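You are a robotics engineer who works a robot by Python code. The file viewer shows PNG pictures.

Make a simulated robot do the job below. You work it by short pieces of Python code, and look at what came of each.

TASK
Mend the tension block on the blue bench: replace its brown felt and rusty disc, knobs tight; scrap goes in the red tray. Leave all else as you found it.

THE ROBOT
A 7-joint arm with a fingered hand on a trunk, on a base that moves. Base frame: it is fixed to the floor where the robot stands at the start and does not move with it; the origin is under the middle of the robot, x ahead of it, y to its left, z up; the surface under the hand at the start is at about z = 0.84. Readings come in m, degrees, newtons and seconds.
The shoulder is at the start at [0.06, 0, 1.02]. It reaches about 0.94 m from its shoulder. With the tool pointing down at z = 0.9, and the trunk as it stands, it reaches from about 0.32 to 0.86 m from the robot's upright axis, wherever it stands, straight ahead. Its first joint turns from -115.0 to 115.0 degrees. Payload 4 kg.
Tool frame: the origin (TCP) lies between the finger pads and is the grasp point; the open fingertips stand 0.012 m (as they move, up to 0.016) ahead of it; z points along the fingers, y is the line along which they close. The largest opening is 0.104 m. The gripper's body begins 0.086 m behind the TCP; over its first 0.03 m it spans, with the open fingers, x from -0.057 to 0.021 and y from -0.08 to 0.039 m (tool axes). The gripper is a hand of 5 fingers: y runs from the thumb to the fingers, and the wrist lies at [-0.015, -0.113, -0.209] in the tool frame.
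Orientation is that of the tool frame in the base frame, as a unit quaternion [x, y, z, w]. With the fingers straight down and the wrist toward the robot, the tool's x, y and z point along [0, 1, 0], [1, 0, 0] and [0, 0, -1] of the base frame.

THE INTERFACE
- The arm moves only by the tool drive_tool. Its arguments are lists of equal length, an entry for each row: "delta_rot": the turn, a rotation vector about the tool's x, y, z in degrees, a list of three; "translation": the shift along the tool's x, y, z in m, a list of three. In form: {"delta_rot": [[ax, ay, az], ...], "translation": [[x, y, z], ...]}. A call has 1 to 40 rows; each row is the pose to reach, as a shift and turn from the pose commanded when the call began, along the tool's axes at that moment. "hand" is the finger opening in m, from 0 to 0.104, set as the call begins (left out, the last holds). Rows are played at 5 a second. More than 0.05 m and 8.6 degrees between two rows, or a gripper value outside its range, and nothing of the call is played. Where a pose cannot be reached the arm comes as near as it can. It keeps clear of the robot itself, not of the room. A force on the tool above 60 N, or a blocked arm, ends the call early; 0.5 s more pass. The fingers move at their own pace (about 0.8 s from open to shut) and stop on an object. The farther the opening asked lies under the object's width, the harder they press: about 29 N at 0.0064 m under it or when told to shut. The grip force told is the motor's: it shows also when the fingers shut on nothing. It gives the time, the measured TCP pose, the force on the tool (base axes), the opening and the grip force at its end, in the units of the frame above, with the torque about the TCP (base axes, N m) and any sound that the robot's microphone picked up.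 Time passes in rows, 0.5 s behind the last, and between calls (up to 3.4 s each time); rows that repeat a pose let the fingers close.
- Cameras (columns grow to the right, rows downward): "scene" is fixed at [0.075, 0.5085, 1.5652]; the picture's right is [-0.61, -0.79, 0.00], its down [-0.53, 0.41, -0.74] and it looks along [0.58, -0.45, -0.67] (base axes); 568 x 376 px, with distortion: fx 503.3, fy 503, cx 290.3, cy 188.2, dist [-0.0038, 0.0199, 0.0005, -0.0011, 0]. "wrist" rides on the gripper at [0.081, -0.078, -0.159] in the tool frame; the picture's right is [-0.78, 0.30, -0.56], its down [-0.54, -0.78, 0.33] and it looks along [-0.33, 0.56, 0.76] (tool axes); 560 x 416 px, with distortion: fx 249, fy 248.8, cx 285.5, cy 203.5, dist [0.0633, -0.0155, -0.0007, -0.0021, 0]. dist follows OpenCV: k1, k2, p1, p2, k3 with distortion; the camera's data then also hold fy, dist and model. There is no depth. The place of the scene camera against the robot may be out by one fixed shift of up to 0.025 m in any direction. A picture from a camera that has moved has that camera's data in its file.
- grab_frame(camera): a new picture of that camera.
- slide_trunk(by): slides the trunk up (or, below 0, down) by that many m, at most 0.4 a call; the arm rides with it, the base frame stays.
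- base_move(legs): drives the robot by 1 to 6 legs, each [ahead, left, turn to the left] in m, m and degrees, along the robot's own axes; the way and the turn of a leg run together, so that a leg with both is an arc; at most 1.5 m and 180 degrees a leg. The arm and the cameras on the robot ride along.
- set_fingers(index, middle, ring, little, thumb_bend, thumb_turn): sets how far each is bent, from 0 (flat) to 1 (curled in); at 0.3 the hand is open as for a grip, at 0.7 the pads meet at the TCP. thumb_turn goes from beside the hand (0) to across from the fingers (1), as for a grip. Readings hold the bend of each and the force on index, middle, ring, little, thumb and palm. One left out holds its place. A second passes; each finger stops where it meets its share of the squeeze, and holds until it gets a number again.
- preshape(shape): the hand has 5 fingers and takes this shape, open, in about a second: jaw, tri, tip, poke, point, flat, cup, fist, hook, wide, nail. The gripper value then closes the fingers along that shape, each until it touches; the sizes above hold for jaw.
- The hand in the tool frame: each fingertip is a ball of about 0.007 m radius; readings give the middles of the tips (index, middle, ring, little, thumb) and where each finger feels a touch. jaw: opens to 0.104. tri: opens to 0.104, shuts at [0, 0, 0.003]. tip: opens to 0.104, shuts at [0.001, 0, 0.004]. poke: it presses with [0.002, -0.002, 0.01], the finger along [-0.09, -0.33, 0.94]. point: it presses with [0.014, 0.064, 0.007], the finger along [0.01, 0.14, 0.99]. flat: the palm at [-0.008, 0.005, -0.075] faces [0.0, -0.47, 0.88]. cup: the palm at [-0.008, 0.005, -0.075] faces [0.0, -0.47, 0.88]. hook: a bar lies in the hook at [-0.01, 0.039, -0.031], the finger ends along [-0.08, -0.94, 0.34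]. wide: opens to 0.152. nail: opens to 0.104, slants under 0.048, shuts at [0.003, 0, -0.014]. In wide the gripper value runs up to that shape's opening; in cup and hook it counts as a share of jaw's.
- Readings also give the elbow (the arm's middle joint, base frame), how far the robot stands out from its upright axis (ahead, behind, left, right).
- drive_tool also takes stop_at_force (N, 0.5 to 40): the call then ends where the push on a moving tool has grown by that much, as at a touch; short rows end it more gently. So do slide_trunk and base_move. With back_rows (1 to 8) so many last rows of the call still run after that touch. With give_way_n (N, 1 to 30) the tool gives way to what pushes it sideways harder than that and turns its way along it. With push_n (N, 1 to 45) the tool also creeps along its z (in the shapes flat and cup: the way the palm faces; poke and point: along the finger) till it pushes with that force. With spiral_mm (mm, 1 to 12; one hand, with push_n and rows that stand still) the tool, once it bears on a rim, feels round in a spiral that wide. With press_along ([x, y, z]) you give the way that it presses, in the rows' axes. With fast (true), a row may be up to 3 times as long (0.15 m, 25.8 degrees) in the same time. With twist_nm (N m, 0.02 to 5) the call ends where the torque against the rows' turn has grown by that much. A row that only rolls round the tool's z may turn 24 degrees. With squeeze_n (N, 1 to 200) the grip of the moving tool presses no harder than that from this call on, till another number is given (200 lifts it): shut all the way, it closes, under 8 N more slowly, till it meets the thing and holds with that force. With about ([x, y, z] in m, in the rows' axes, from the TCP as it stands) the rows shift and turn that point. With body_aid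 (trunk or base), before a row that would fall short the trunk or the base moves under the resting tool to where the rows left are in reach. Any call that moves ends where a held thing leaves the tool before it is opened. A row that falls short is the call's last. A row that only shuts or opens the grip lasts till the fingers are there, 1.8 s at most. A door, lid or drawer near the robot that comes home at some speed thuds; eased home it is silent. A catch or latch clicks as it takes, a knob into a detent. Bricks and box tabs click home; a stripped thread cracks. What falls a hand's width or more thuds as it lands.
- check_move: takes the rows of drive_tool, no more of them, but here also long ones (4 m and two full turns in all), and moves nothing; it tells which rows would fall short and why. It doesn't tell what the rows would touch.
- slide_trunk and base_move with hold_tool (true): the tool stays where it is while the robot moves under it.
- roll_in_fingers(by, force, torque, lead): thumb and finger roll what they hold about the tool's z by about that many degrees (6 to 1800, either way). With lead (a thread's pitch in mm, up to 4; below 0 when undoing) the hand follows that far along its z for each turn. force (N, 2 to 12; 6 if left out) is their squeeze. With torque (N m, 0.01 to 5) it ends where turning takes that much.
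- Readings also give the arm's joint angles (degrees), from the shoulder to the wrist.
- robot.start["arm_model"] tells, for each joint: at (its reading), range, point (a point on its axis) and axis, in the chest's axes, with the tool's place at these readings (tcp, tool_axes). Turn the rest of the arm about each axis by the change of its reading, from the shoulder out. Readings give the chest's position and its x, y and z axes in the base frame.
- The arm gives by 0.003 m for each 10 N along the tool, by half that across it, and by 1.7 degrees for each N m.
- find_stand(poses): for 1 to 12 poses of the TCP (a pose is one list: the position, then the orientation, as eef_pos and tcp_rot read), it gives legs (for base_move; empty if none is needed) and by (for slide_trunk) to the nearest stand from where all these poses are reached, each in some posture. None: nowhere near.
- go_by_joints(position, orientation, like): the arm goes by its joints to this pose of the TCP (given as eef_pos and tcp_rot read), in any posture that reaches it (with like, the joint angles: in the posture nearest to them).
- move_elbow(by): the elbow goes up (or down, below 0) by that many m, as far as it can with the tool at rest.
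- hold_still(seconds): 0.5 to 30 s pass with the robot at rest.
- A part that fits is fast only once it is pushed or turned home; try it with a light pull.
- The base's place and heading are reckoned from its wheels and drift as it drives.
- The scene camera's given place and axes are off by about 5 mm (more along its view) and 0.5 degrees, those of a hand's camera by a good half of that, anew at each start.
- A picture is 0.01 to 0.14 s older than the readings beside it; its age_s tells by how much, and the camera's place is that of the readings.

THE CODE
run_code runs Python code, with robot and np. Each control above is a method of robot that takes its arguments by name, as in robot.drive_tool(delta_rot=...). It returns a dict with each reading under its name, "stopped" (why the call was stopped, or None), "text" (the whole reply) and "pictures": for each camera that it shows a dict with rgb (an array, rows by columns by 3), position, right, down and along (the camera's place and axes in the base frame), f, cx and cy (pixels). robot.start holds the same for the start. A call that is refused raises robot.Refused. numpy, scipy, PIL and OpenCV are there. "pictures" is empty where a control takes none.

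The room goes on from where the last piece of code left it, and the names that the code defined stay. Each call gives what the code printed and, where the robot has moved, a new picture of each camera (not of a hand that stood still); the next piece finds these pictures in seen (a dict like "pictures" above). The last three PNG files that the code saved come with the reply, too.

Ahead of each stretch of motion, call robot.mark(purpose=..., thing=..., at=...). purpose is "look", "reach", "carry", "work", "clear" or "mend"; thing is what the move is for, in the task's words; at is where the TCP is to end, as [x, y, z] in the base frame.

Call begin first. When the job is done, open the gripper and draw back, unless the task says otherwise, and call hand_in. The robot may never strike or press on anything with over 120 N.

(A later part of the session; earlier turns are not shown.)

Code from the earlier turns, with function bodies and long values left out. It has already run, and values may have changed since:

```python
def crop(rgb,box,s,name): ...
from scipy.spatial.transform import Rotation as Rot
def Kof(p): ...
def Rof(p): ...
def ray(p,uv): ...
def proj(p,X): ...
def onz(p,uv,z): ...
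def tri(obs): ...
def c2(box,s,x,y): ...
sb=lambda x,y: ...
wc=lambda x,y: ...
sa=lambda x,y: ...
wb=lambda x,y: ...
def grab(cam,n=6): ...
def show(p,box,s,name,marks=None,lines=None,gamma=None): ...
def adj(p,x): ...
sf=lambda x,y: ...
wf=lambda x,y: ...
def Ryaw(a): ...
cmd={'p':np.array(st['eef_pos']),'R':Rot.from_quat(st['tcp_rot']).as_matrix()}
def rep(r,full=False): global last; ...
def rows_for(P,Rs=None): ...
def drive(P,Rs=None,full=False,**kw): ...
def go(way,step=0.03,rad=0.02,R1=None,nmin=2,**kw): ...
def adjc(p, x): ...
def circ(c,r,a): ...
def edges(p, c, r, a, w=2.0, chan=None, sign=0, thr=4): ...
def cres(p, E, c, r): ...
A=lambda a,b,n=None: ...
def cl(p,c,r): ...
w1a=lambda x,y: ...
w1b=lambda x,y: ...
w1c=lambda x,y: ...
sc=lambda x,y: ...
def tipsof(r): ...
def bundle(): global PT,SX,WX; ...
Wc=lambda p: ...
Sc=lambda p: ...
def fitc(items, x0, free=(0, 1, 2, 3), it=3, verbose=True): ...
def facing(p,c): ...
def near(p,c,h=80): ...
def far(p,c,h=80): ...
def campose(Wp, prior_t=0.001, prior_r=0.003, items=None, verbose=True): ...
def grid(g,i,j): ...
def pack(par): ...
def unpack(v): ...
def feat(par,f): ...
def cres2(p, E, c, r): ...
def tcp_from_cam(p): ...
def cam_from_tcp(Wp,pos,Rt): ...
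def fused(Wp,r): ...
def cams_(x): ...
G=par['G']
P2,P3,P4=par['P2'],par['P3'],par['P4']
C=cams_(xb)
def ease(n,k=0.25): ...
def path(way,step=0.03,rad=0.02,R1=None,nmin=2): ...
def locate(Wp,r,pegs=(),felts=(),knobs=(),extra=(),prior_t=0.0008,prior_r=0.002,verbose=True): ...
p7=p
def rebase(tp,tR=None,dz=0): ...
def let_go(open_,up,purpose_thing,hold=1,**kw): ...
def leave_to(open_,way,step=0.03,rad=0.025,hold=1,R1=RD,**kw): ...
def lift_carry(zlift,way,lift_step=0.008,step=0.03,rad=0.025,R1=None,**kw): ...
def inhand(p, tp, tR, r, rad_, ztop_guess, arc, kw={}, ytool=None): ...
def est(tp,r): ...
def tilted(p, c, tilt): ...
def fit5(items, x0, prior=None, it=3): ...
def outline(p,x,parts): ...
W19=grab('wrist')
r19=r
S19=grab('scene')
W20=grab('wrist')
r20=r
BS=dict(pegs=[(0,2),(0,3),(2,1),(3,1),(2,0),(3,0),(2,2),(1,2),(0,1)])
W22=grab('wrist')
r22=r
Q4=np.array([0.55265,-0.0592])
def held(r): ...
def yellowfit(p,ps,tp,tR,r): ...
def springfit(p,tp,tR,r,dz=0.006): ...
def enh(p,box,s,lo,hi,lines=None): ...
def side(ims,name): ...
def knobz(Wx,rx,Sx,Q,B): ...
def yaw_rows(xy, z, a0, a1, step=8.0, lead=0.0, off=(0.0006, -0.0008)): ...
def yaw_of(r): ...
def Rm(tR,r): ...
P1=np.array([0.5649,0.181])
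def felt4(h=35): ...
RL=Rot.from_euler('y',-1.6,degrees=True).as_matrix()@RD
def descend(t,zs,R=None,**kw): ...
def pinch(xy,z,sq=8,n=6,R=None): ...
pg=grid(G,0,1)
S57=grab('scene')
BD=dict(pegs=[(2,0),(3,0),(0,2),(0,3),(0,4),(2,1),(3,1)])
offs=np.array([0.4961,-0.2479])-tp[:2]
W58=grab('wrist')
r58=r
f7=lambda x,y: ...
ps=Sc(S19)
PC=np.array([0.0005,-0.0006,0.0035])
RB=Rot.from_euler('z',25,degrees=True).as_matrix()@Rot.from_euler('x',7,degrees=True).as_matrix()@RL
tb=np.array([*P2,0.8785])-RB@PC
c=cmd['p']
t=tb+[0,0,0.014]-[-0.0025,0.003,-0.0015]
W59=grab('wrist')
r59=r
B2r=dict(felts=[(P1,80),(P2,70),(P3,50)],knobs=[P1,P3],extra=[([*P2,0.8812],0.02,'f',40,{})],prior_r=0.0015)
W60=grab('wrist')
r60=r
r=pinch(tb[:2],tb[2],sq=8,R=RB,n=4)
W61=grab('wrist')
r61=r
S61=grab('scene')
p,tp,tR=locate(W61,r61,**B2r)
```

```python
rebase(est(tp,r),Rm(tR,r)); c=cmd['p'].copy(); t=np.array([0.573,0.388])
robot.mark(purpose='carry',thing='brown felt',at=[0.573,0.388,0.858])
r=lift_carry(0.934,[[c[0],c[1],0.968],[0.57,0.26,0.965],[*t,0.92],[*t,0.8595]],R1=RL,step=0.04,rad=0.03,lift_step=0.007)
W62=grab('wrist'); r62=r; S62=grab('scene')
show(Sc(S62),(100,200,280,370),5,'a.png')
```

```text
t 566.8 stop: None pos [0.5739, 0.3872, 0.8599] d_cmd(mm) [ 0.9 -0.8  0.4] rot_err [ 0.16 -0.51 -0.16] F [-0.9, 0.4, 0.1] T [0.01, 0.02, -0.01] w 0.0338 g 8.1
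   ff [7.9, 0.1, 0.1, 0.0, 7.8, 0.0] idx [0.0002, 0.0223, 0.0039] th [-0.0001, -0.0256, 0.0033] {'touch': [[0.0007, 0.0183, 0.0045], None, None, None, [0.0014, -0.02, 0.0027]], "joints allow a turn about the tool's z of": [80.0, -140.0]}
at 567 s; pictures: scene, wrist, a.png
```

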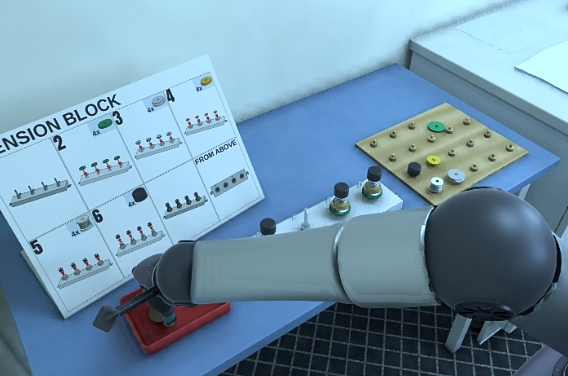

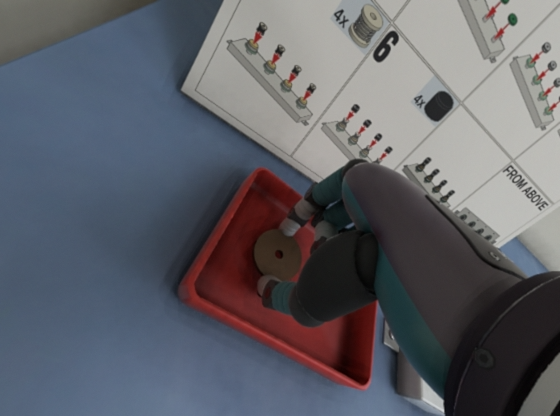

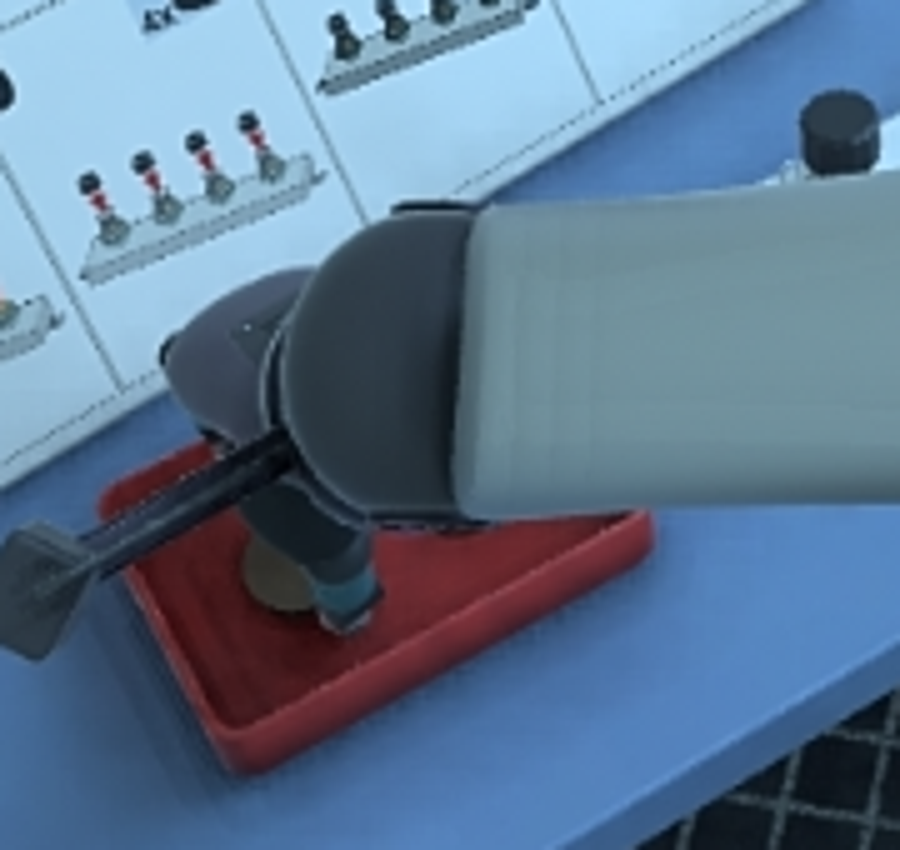

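```python
ps=Sc(S62); GK=dict(chan=(-1,1,0),sign=-1)
pv=[locate(Wx,rx,**BS,verbose=False)[0] for Wx,rx in((W19,r19),(W20,r20),(W22,r22))]
for z0 in(0.853,0.858):
    c0=onz(ps,sc(372,228),z0); print('start',c0)
    xg,_=fitc([(ps,far(ps,c0,100),GK),(ps,near(ps,c0,60),dict(chan=(0,1,0),sign=-1,w=1.2))]+[(q,A(0,75),GK) for q in pv]+[(C[0],A(10,100),GK)],[*c0,0.02],free=(0,1,2))
show(ps,(415,110,465,145),22,'a.png',lines=[cl(ps,xg[:3],0.02),proj(ps,circ(xg[:3]-[0,0,0.005],0.02,near(ps,xg)))]+[cl(ps,[*grid(G,2,3),0.8558],0.008)])
side([enh(q,(275,160,335,220),9,0,220,lines=[cl(q,xg[:3],0.02)]) for q in pv],'b.png')
print(grid(G,2,3),grid(G,2,2),grid(G,3,2))
```

```text
start [ 0.64   -0.3632  0.853 ]
[ 0.6401 -0.3629  0.8535  0.02  ] n [26, 16, 10, 10, 10, 12] rms 0.18
start [ 0.636  -0.3569  0.858 ]
[ 0.6401 -0.3629  0.8535  0.02  ] n [26, 16, 10, 10, 10, 12] rms 0.18
[ 0.6107 -0.3747] [ 0.6138 -0.3144] [ 0.676  -0.3176]
at 567 s; pictures: a.png, t.png, b.png
```

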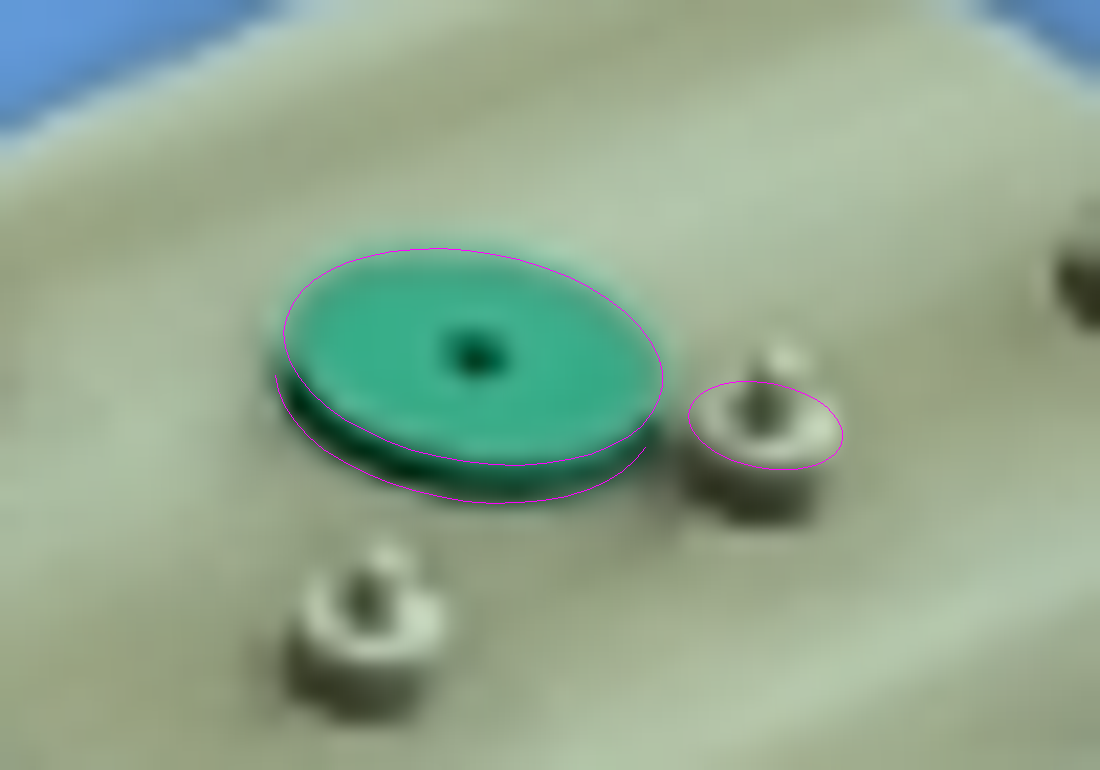

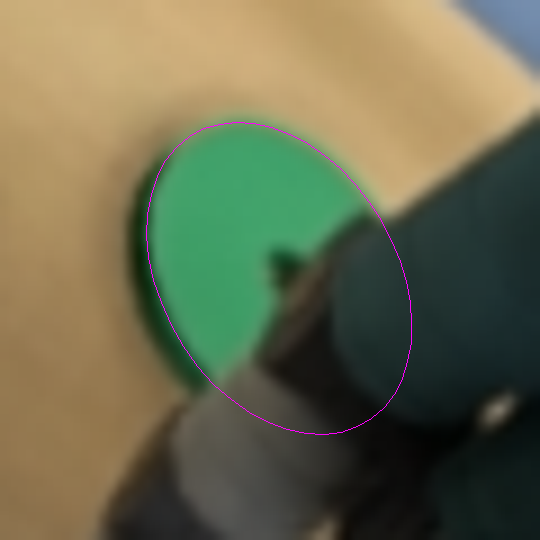

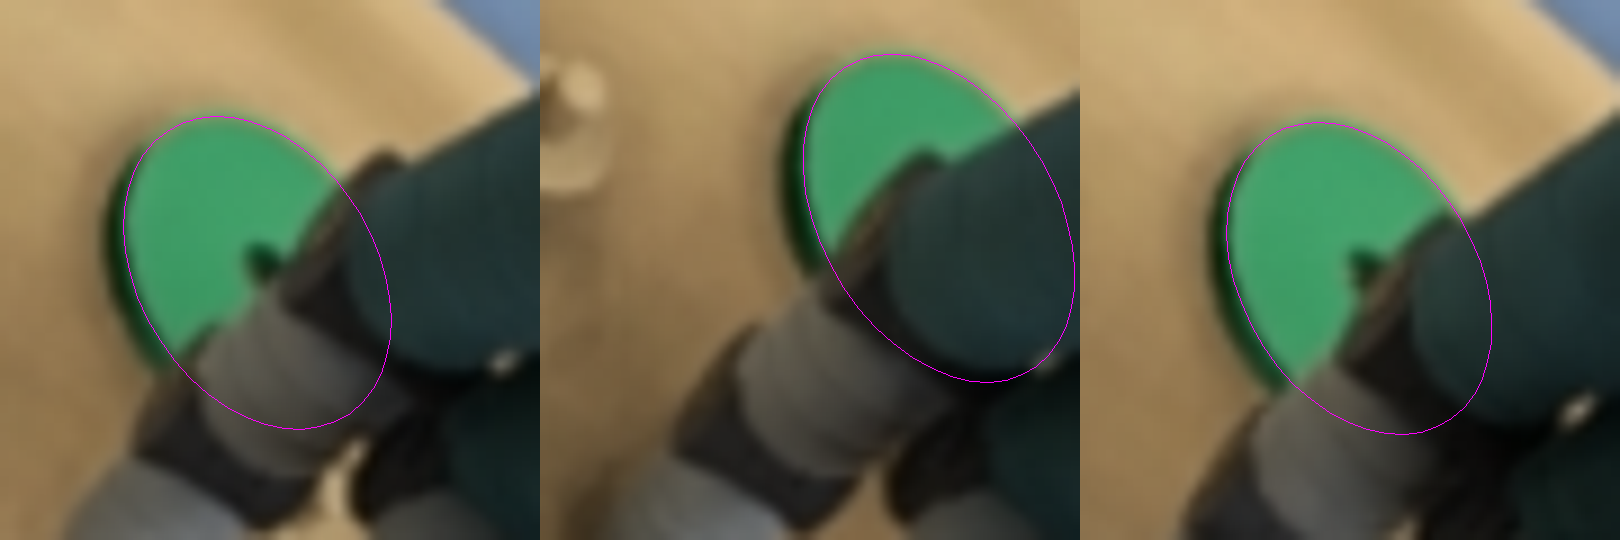

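```python
GF=np.array([0.6401,-0.3629]); RG=Ryaw(-30); c=cmd['p'].copy()
robot.mark(purpose='reach',thing='new green felt',at=[float(GF[0]),float(GF[1]),0.85])
P,Rs=path([[c[0],c[1],0.93],[0.58,0.28,0.975],[0.60,-0.10,0.97],[GF[0],GF[1]+0.003,0.93],[GF[0],GF[1]+0.003,0.90]],step=0.046,rad=0.04,R1=RG)
P=[c,c]+P; Rs=[cmd['R']]*2+Rs; print(len(P)); tx=robot.check_move(**rows_for(P,Rs))['text']; print(tx); assert 'every row' in tx
r=drive(P,Rs,hand=0.052)
r=rep(robot.preshape(shape='nail'),True)
W63=grab('wrist'); r63=r; S63=grab('scene')
show(Sc(S63),(100,200,420,370),3,'b.png')
```

```text
30
every row is in reach
fingertips at the last pose, as now bent (base frame): [[0.659, -0.372, 0.897], [0.633, -0.367, 0.96], [0.623, -0.381, 0.967], [0.615, -0.39, 0.972], [0.617, -0.348, 0.898]]
t 574.9 stop: None pos [0.6391, -0.3599, 0.9026] d_cmd(mm) [-1.   0.   2.6] rot_err [ 0.07 -0.35 -0.16] F [-0.5, -0.2, -0.4] T [0.03, 0.0, -0.03] w 0.0523 g 0.1
   ff [0.0, 0.0, 0.0, 0.0, 0.0, 0.1] idx [0.0002, 0.0325, 0.0039] th [-0.0001, -0.0342, 0.0032] {"joints allow a turn about the tool's z of": [100.0, -80.0]}
t 575.8 stop: None pos [0.6391, -0.3599, 0.9027] d_cmd(mm) [-1.   0.   2.7] rot_err [ 0.07 -0.35 -0.16] F [0.1, -0.6, 0.1] T [0.01, 0.04, 0.02] w 0.0965 g 0.1
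   ff [0.0, 0.1, 0.1, 0.0, 0.2, 0.0] idx [-0.0001, 0.0568, 0.0032] th [0.0008, -0.0587, 0.0023] {}
time_s: 575.8
eef_pos: [0.6391, -0.3599, 0.9027]
tcp_rot: [0.867, 0.499, 0.003, 0.001]
contact_force: [0.1, -0.6, 0.1]
torque: [0.01, 0.04, 0.02]
width: 0.0965
grasp_force: 0.1
shape: nail
bend: [0.31, 0.93, 0.95, 0.96, 0.34, 0.98]
finger forces: [0.0, 0.1, 0.1, 0.0, 0.2, 0.0]
fingertips: [[-0.0001, 0.0568, 0.0032], [-0.0083, -0.0035, -0.0483], [-0.0249, -0.0067, -0.0552], [-0.0359, -0.0084, -0.0617], [0.0008, -0.0587, 0.0023]]
joint angles: [28.5, 46.1, -9.4, 69.4, 18.2, 28.5, -15.8]
elbow: [0.2799, -0.1183, 1.2589]
trunk travel left (down, up): [-0.596, 0.394]
robot x, y, heading: [-0.0011, 0.0012, 0.1]
stands out: [0.699, 0.276, 0.276, 0.427]
chest position: [0.0015, -0.0004, 1.0164]
chest axes: [[1.0, 0.0, -0.0017], [0.0, 1.0, 0.0005], [0.0017, -0.0005, 1.0]]
at 576 s; pictures: scene, wrist, b.png
```

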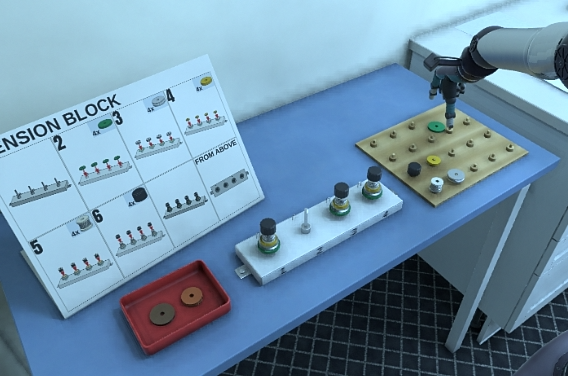

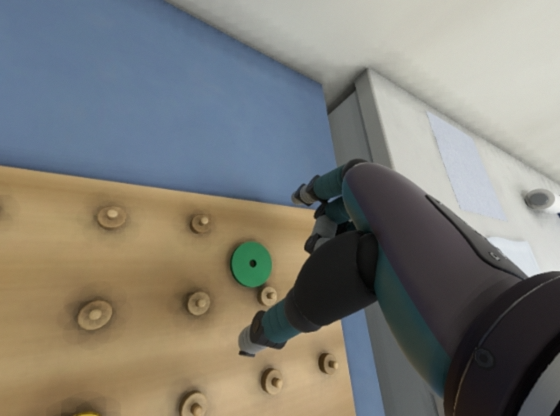

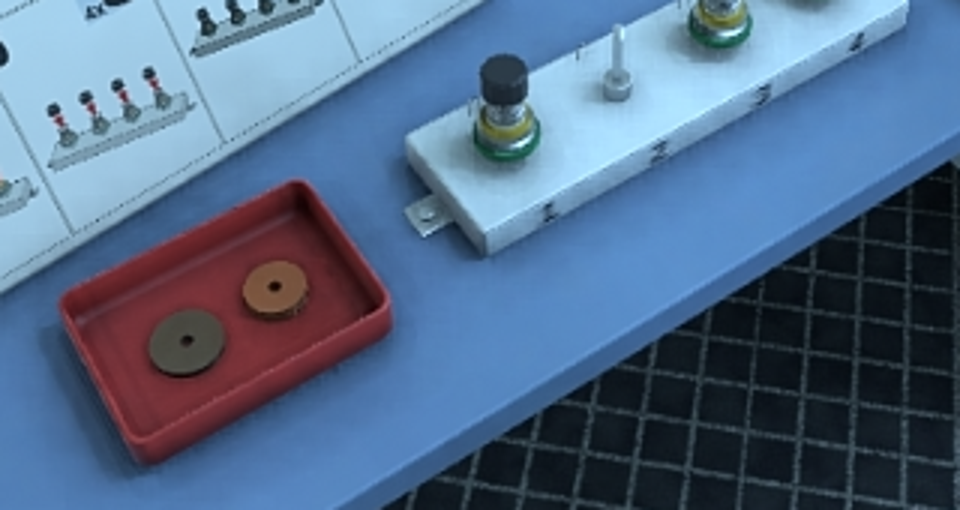

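```python
BG=dict(pegs=[(2,1),(3,1),(2,2),(3,2),(2,3),(1,2),(1,3),(1,4)])
p,tp,tR=locate(W63,r63,**BG)
xg,_=fitc([(p,A(0,360),dict(w=2.5))],[*GF,0.853,0.0033],free=(0,1))
xg,_=fitc([(p,far(p,GF,100),dict(w=2.5,**GK))],[*GF,0.853,0.02],free=(0,1))
rebase(est(tp,r63),Rm(tR,r63)); t=xg[:2]-(RG@np.array([0.0015,-0.0005,0]))[:2]
r=descend(t,[0.899,0.894,0.887,0.880,0.874,0.871],R=RG,hand=0.048,full=True)
W64=grab('wrist'); r64=r; S64=grab('scene')
p,tp,tR=locate(W64,r64,**BG)
xg,_=fitc([(p,far(p,GF,100),dict(w=2.5,**GK))],[*GF,0.853,0.02],free=(0,1))
T=tp+np.array(r['fingertips'])[[0,4]]@tR.T; print('tips',T,'mid minus felt',T.mean(0)-xg[:3])
show(p,(205,185,335,335),7,'a.png',lines=[cl(p,xg[:3],0.02)],marks=proj(p,T),gamma=0.7)
show(Sc(S64),(405,75,485,145),12,'b.png',gamma=0.8)
```

```text
corr [ 0.0012 -0.0023  0.0002  0.0015 -0.0009 -0.0002] rms px 0.38 | tcp [ 0.6408 -0.3625  0.9015] tilt [  0.29  -0.3  -30.11] | minus cmd mm [ 0.7 -2.6  1.5]
[ 0.6404 -0.3635  0.853   0.0033] n [46] rms 0.04
[ 0.6403 -0.3634  0.853   0.02  ] n [26] rms 0.11
t 577.5 stop: None pos [0.6384, -0.3648, 0.8707] d_cmd(mm) [-1.6  0.2 -0.3] rot_err [-0.11  0.2  -0.1 ] F [0.8, 0.4, 0.0] T [0.01, 0.01, 0.02] w 0.0483 g 0.2
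   ff [0.0, 0.0, 0.0, 0.0, 0.0, 0.1] idx [0.0019, 0.0304, -0.0138] th [0.0009, -0.0317, -0.0136] {"joints allow a turn about the tool's z of": [100.0, -80.0]}
time_s: 577.5
eef_pos: [0.6384, -0.3648, 0.8707]
tcp_rot: [0.866, 0.499, -0.002, 0.0]
contact_force: [0.8, 0.4, 0.0]
torque: [0.01, 0.01, 0.02]
width: 0.0483
grasp_force: 0.2
shape: nail
bend: [0.61, 0.93, 0.95, 0.96, 0.38, 1.0]
finger forces: [0.0, 0.0, 0.0, 0.0, 0.0, 0.1]
fingertips: [[0.0019, 0.0304, -0.0138], [-0.0089, -0.0041, -0.0469], [-0.0262, -0.007, -0.0559], [-0.0359, -0.0087, -0.0617], [0.0009, -0.0317, -0.0136]]
joint angles: [29.1, 48.8, -8.5, 70.1, 18.5, 25.3, -16.8]
elbow: [0.2892, -0.1292, 1.2472]
joints allow a turn about the tool's z of: [100.0, -80.0]
trunk travel left (down, up): [-0.596, 0.394]
robot x, y, heading: [-0.0011, 0.0012, 0.1]
stands out: [0.703, 0.276, 0.276, 0.429]
chest position: [0.0015, -0.0004, 1.0164]
chest axes: [[1.0, 0.0, -0.0018], [0.0, 1.0, 0.0005], [0.0018, -0.0005, 1.0]]
corr [ 0.0009 -0.0012  0.0003  0.0029 -0.0018 -0.0004] rms px 0.48 | tcp [ 0.6403 -0.3648  0.8701] tilt [  0.04   0.1  -30.1 ] | minus cmd mm [ 0.3  0.2 -0.9]
[ 0.6405 -0.3632  0.853   0.02  ] n [26] rms 0.36
tips [[ 0.6676 -0.3784  0.8839]
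 [ 0.6134 -0.3481  0.8838]] mid minus felt [-0.     -0.      0.0308]
at 577 s; pictures: scene, wrist, a.png, b.png
```

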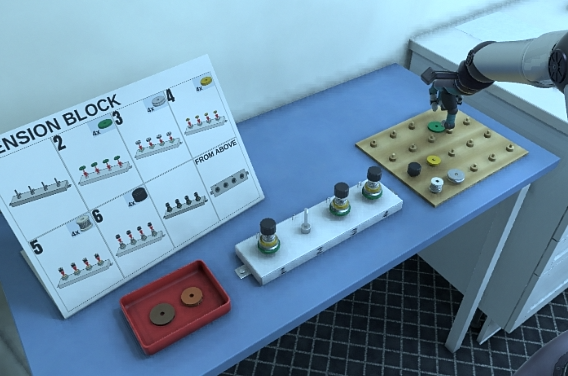

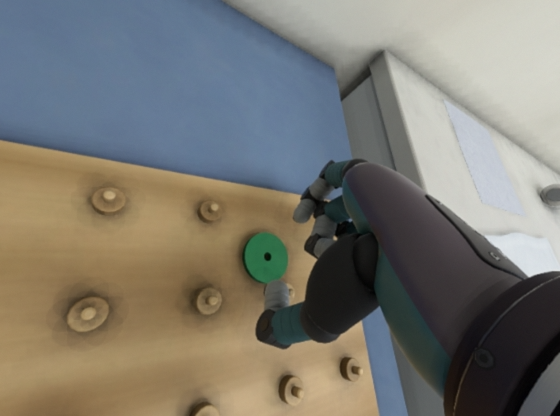

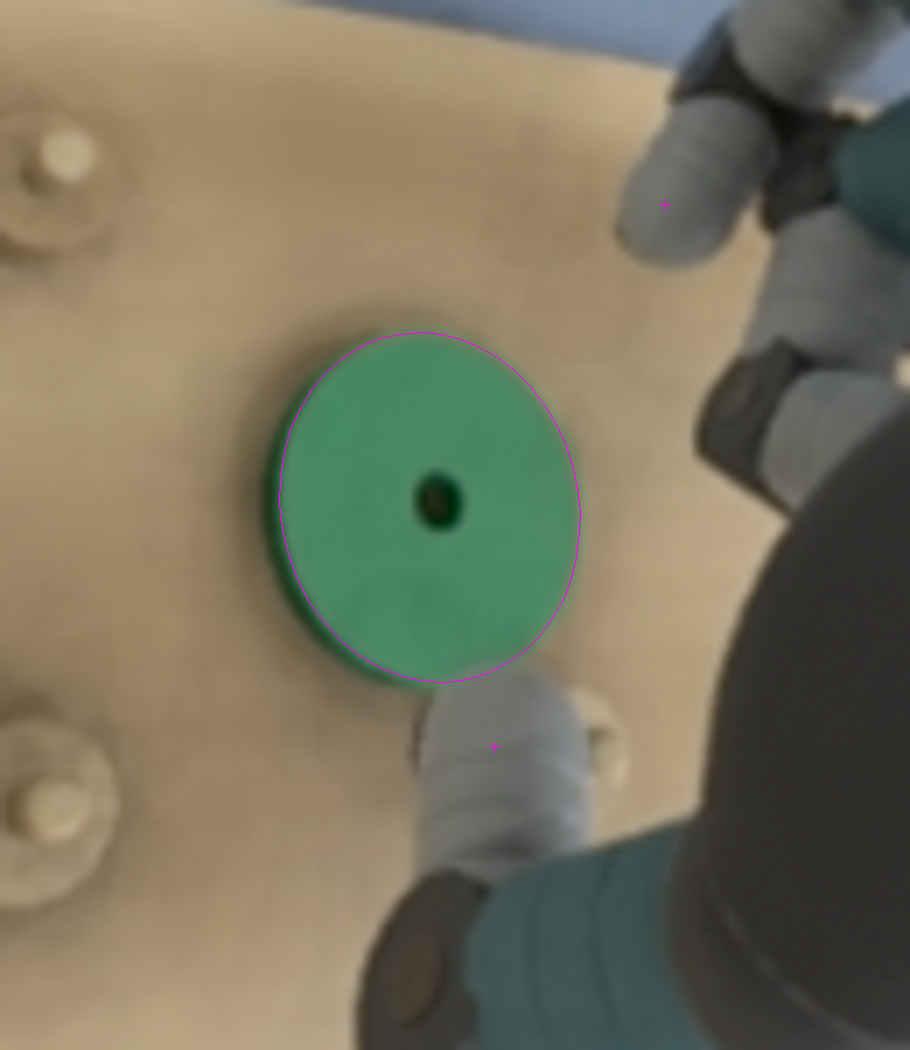

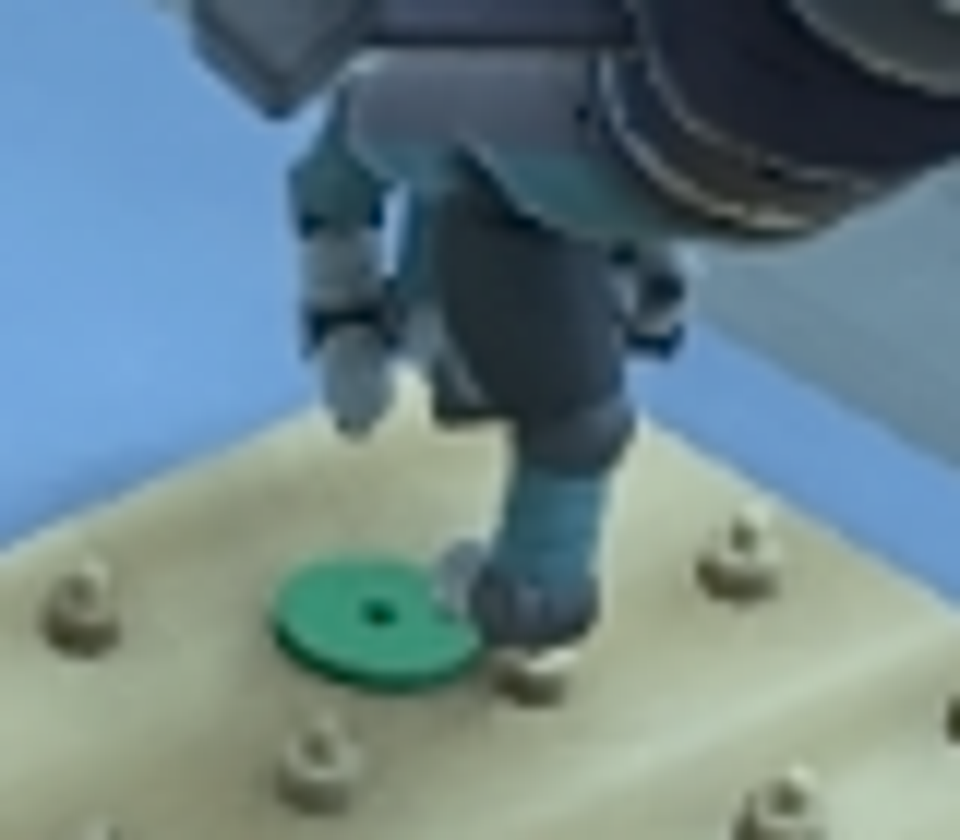

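```python
rebase(est(tp,r),Rm(tR,r)); t=tp[:2].copy()
r=descend(t,[0.866,0.859,0.852,0.8485,0.847],R=RG,stop_at_force=5)
assert not r['stopped']
r=drive([cmd['p']]*6,push_n=3,full=True)
W65=grab('wrist'); r65=r; S65=grab('scene')
p,tp,tR=locate(W65,r65,**BG)
xg,_=fitc([(p,A(0,360),dict(w=2.5))],[*GF,0.853,0.0033],free=(0,1))
T=tp+np.array(r['fingertips'])[[0,4]]@tR.T; print('tips',T,'mid minus felt',T.mean(0)-xg[:3])
show(p,(215,185,345,335),7,'a.png',lines=[cl(p,xg[:3],0.02)],marks=proj(p,T),gamma=0.7)
show(Sc(S65),(405,85,485,155),12,'b.png',gamma=0.8)
```

```text
t 579.1 stop: None pos [0.6378, -0.3632, 0.8457] d_cmd(mm) [-2.5  1.6 -1.3] rot_err [-0.11  0.2  -0.1 ] F [0.4, 0.2, -0.4] T [-0.01, -0.02, -0.02] w 0.0474 g 0.1
   ff [0.0, 0.1, 0.1, 0.0, 0.1, 0.1] idx [0.0008, 0.0315, -0.0138] th [0.0016, -0.0315, -0.0147] {"joints allow a turn about the tool's z of": [100.0, -80.0]}
t 580.6 stop: None pos [0.6381, -0.3636, 0.8413] d_cmd(mm) [-2.2  1.2 -5.7] rot_err [-0.21  0.14 -0.1 ] F [-0.4, 1.2, 2.7] T [0.02, 0.08, 0.02] w 0.0472 g 0.1
   ff [0.0, 0.0, 0.0, 0.0, 2.9, 0.0] idx [0.0008, 0.0315, -0.0138] th [0.0016, -0.0315, -0.0147] {'mean force': [-0.06, 0.07, 0.63], 'touch': [None, None, None, None, [-0.002, -0.0257, -0.0057]], "joints allow a turn about the tool's z of": [100.0, -80.0]}
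time_s: 580.6
eef_pos: [0.6381, -0.3636, 0.8413]
tcp_rot: [0.866, 0.499, -0.002, 0.001]
contact_force: [-0.4, 1.2, 2.7]
mean force: [-0.06, 0.07, 0.63]
torque: [0.02, 0.08, 0.02]
width: 0.0472
grasp_force: 0.1
shape: nail
bend: [0.6, 0.93, 0.95, 0.96, 0.39, 1.0]
finger forces: [0.0, 0.0, 0.0, 0.0, 2.9, 0.0]
fingertips: [[0.0008, 0.0315, -0.0138], [-0.0089, -0.0041, -0.0469], [-0.0254, -0.0066, -0.0553], [-0.0359, -0.0087, -0.0617], [0.0016, -0.0315, -0.0147]]
touch: [-, -, -, -, [-0.002, -0.0257, -0.0057]]
joint angles: [29.8, 51.1, -7.3, 70.9, 18.8, 22.0, -17.7]
elbow: [0.2938, -0.1345, 1.2355]
joints allow a turn about the tool's z of: [100.0, -80.0]
trunk travel left (down, up): [-0.596, 0.394]
robot x, y, heading: [-0.0011, 0.0012, 0.1]
stands out: [0.703, 0.276, 0.276, 0.428]
chest position: [0.0012, -0.0003, 1.0165]
chest axes: [[1.0, 0.0, -0.0015], [0.0, 1.0, 0.0003], [0.0015, -0.0003, 1.0]]
corr [ 0.0016 -0.0014  0.0005  0.001  -0.0019 -0.0005] rms px 0.45 | tcp [ 0.64   -0.3643  0.8413] tilt [ -0.07  -0.02 -30.13] | minus cmd mm [-0.3  0.5 -5.7]
[ 0.6404 -0.3634  0.853   0.0033] n [46] rms 0.07
tips [[ 0.6677 -0.3794  0.8551]
 [ 0.6136 -0.347   0.856 ]] mid minus felt [0.0002 0.0002 0.0026]
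at 581 s; pictures: scene, wrist, a.png, b.png
```

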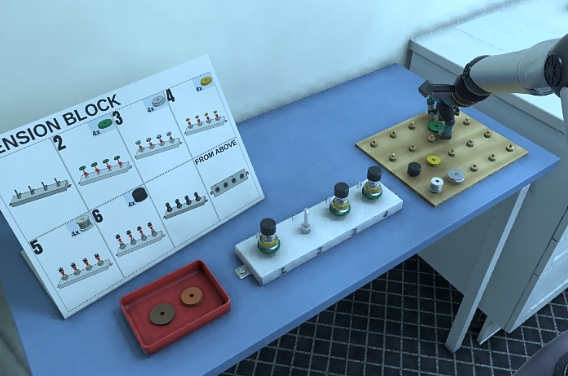

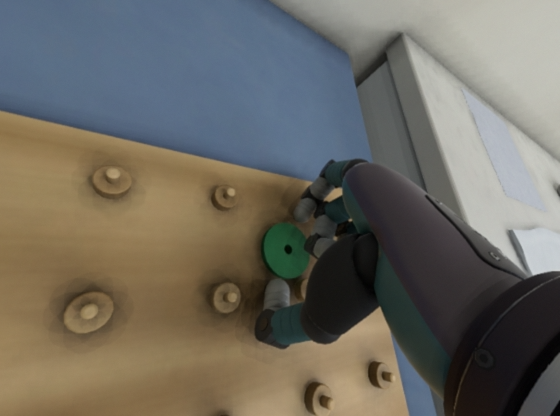

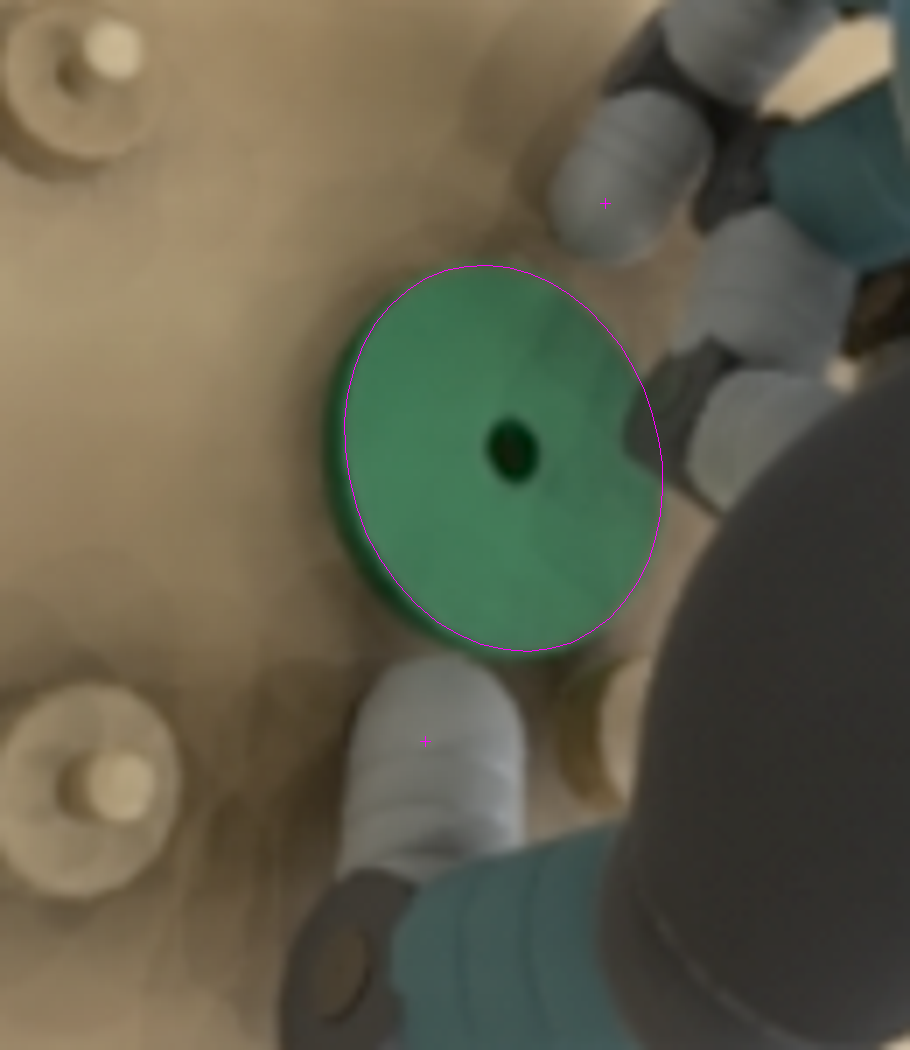

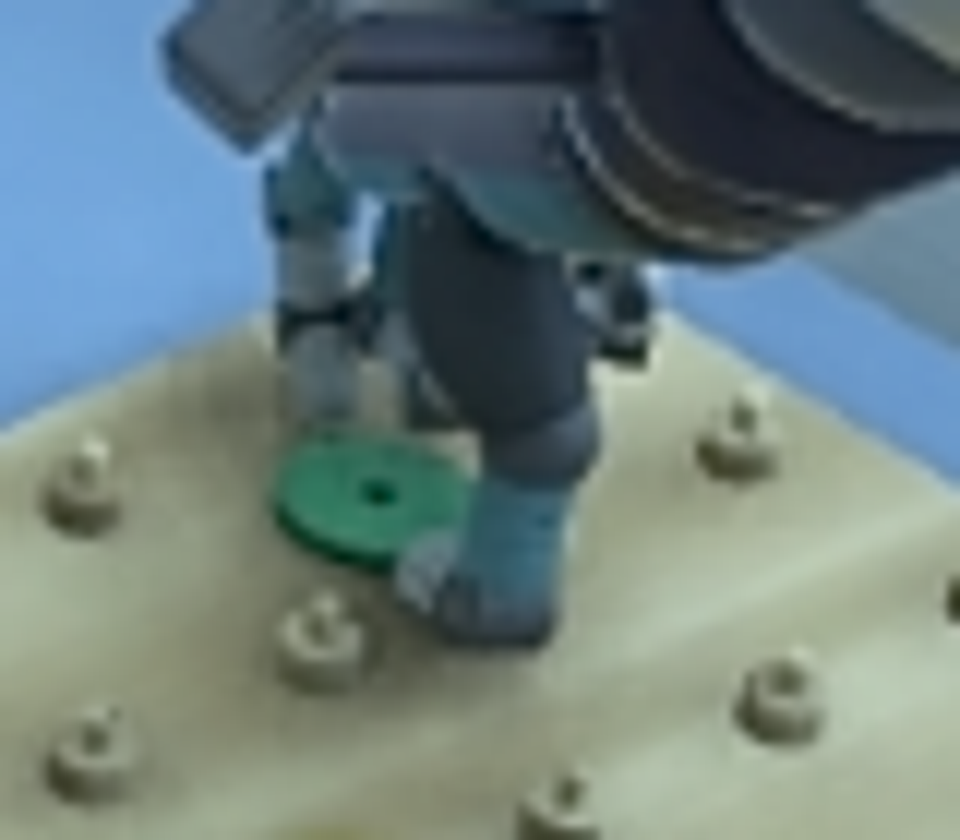

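```python
rebase(est(tp,r),Rm(tR,r),-0.0008)
r=drive([cmd['p']]*7,hand=0.0,squeeze_n=5,push_n=3,full=True)
W66=grab('wrist'); r66=r; S66=grab('scene')
p,tp,tR=locate(W66,r66,**BG)
xg,_=fitc([(p,A(0,360),dict(w=2.5))],[*GF,0.853,0.0033],free=(0,1))
print([None if q is None else tp+tR@np.array(q) for q in r.get('touch',[])])
show(p,(215,185,345,335),7,'a.png',lines=[cl(p,[0.6404,-0.3634,0.853],0.02)],gamma=0.7)
show(Sc(S66),(405,85,485,155),12,'b.png',gamma=0.8)
```

```text
t 582.8 stop: None pos [0.6379, -0.3623, 0.8406] d_cmd(mm) [-2.1  2.   0.1] rot_err [-0.07  0.07  0.02] F [0.8, 0.3, 3.1] T [-0.01, 0.01, -0.02] w 0.034 g 4.5
   ff [6.2, 0.1, 0.0, 0.0, 5.6, 0.0] idx [0.0016, 0.0226, -0.0134] th [0.0013, -0.0247, -0.0151] {'mean force': [-0.07, -0.35, 3.1], 'touch': [[0.0009, 0.0189, -0.0097], None, None, None, [-0.0013, -0.0186, -0.0094]], "joints allow a turn about the tool's z of": [100.0, -80.0]}
time_s: 582.8
eef_pos: [0.6379, -0.3623, 0.8406]
tcp_rot: [0.866, 0.499, -0.002, 0.001]
contact_force: [0.8, 0.3, 3.1]
mean force: [-0.07, -0.35, 3.1]
torque: [-0.01, 0.01, -0.02]
width: 0.034
grasp_force: 4.5
shape: nail
bend: [0.7, 1.0, 1.0, 1.0, 0.49, 1.0]
finger forces: [6.2, 0.1, 0.0, 0.0, 5.6, 0.0]
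fingertips: [[0.0016, 0.0226, -0.0134], [-0.0092, -0.0033, -0.0574], [-0.0254, -0.0065, -0.0645], [-0.0362, -0.0062, -0.0689], [0.0013, -0.0247, -0.0151]]
touch: [[0.0009, 0.0189, -0.0097], -, -, -, [-0.0013, -0.0186, -0.0094]]
joint angles: [29.9, 51.2, -7.2, 71.0, 18.9, 21.9, -17.7]
elbow: [0.298, -0.1366, 1.2339]
joints allow a turn about the tool's z of: [100.0, -80.0]
trunk travel left (down, up): [-0.596, 0.394]
robot x, y, heading: [-0.0011, 0.0012, 0.1]
stands out: [0.699, 0.276, 0.276, 0.428]
chest position: [0.0012, -0.0003, 1.0164]
chest axes: [[1.0, 0.0, -0.0015], [0.0, 1.0, 0.0004], [0.0015, -0.0004, 1.0]]
corr [ 0.0016 -0.002   0.0005  0.0015 -0.002  -0.0011] rms px 0.51 | tcp [ 0.6397 -0.3645  0.8404] tilt [ -0.06  -0.05 -30.14] | minus cmd mm [-0.4 -0.3 -0.1]
[ 0.64   -0.3633  0.853   0.0033] n [46] rms 0.07
[array([ 0.6564, -0.3732,  0.8501]), None, None, None, array([ 0.6229, -0.3563,  0.8498])]
at 583 s; pictures: scene, wrist, a.png, b.png
```

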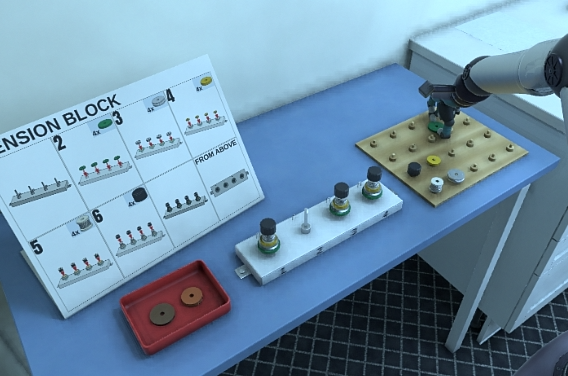

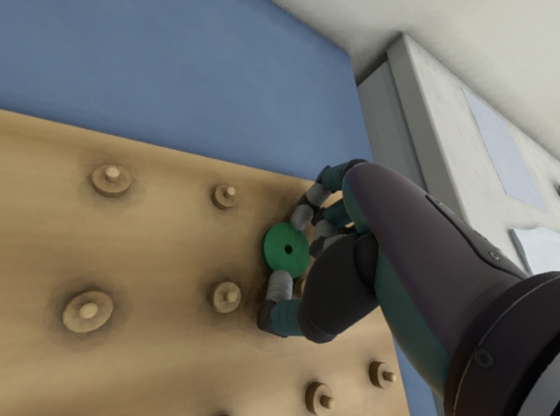

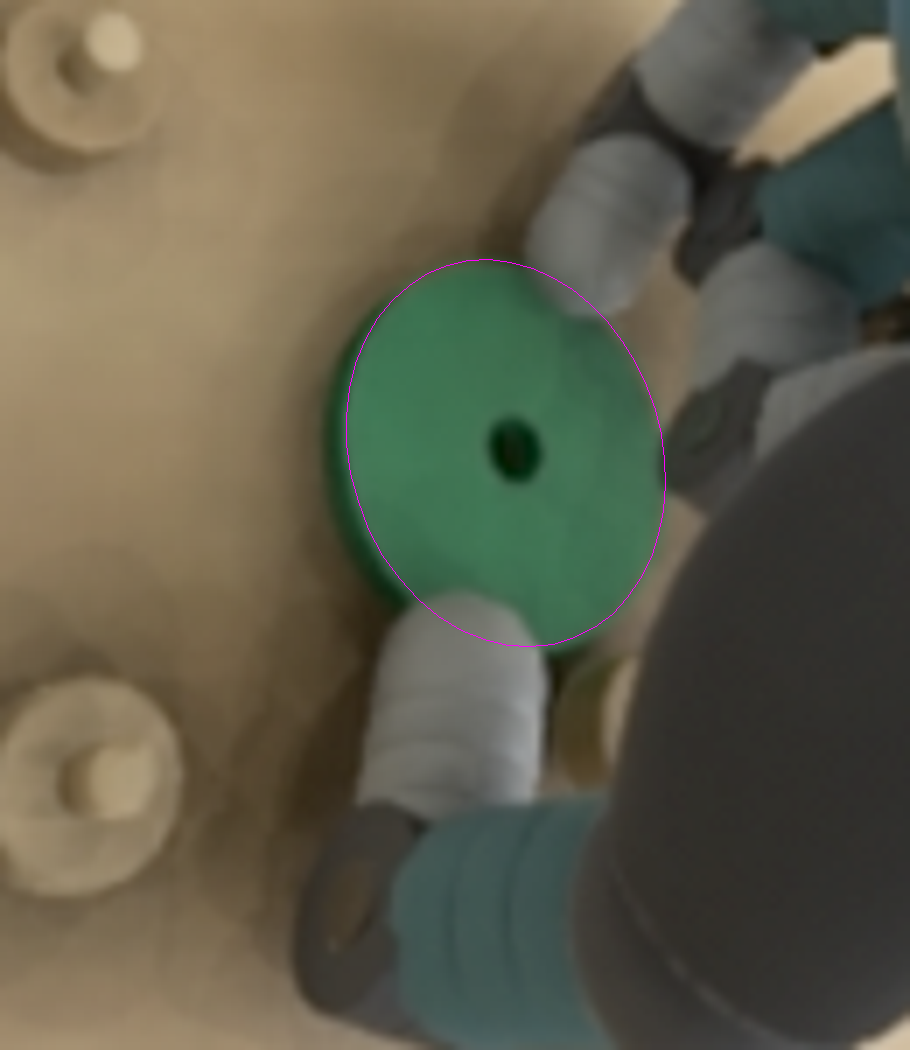

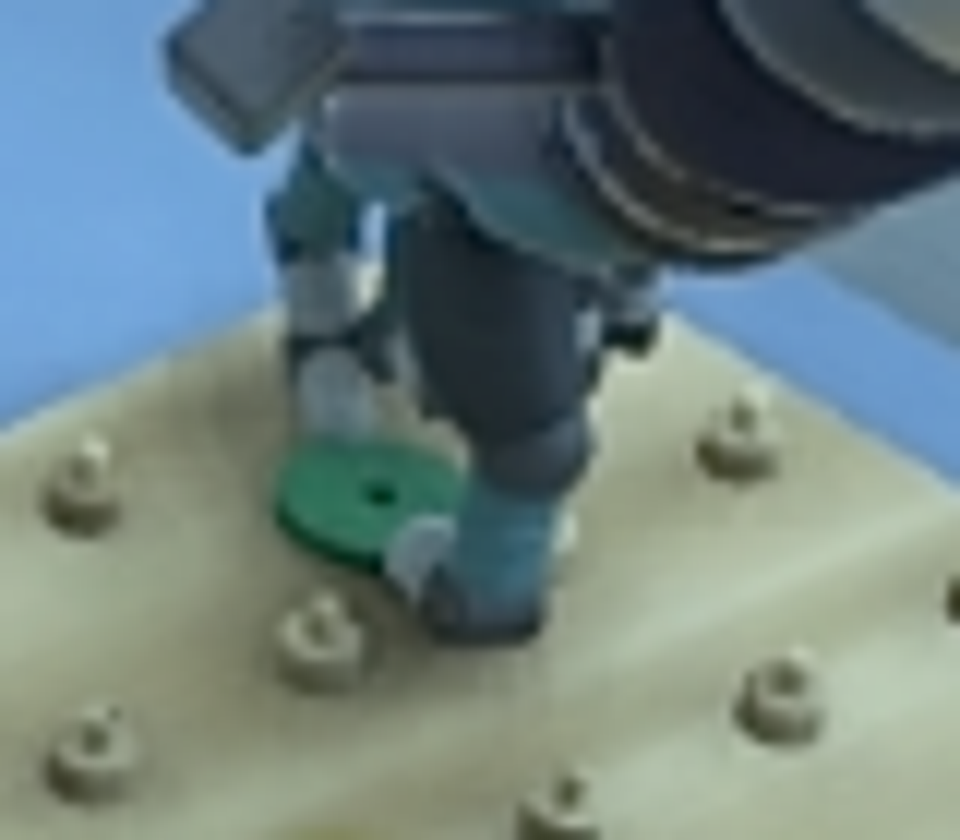

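```python
rebase(est(tp,r),Rm(tR,r),-0.0009); c=cmd['p'].copy()
robot.mark(purpose='carry',thing='new green felt',at=[float(P2[0]),float(P2[1]),0.895])
r=drive([c+[0,0,z] for z in(0.004,0.011,0.019,0.027)])
W67=grab('wrist'); r67=r; S67=grab('scene'); ps=Sc(S67)
p,tp,tR=locate(W67,r67,**BG)
def feltfit(p,tp,tR,r,yaw,ps=None,sarc=None):
    mid=(np.array(r['fingertips'][0])+np.array(r['fingertips'][4])+np.array(r['touch'][0])+np.array(r['touch'][4]))/4; c=tp+tR@mid; print('pinch',c)
    o=np.radians(yaw); its=[(p,0,0.02,A(215,330)+o,dict(w=2.5,**GK)),(p,0,0.02,A(30,75)+o,dict(w=2.5,**GK)),(p,0,0.0033,A(0,360),dict(w=2.5)),(p,0,0.02,A(90,160)+o,dict(chan=(0,1,0),sign=-1,w=2))]
    if ps is not None: its.append((ps,0,0.02,sarc,dict(w=2,**GK)))
    return fit5(its,[c[0],c[1],tp[2]+0.012,0,0],prior=[0.001,0.001,0.001,0.1,0.1])
if held(r):
    x=feltfit(p,tp,tR,r,-30); print('in tool',tR.T@(x[:3]-tp))
    show(p,(215,185,345,335),7,'a.png',lines=outline(p,x,[(0,0.02,A(0,360)),(-0.005,0.02,A(30,170)),(0,0.0033,A(0,360))]),gamma=0.7)
show(ps,(405,75,485,145),12,'b.png',gamma=0.8)
```

```text
t 584.2 stop: None pos [0.6377, -0.3637, 0.8659] d_cmd(mm) [-2.   0.8 -0.7] rot_err [0.03 0.14 0.02] F [0.9, 0.8, 0.8] T [0.02, 0.0, 0.0] w 0.0338 g 5.2
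   ff [4.0, 0.0, 0.0, 0.0, 4.3, 0.1] idx [0.0016, 0.0226, -0.0134] th [0.0013, -0.0247, -0.0151] {'touch': [[0.0001, 0.0188, -0.0096], None, None, None, [-0.0014, -0.0189, -0.0086]], "joints allow a turn about the tool's z of": [100.0, -80.0]}
corr [ 0.0016 -0.0012  0.0004  0.0018 -0.002  -0.0005] rms px 0.47 | tcp [ 0.6402 -0.3645  0.8671] tilt [ -0.05   0.01 -30.14] | minus cmd mm [ 0.5 -0.   0.5]
pinch [ 0.6399 -0.3639  0.8787]
centre [ 0.6408 -0.3631  0.8787] tilt deg [-2.3  1.8] n [15, 6, 44, 8] rms 0.35
in tool [ 0.0015 -0.0002 -0.0116]
at 584 s; pictures: scene, wrist, a.png, b.png
```

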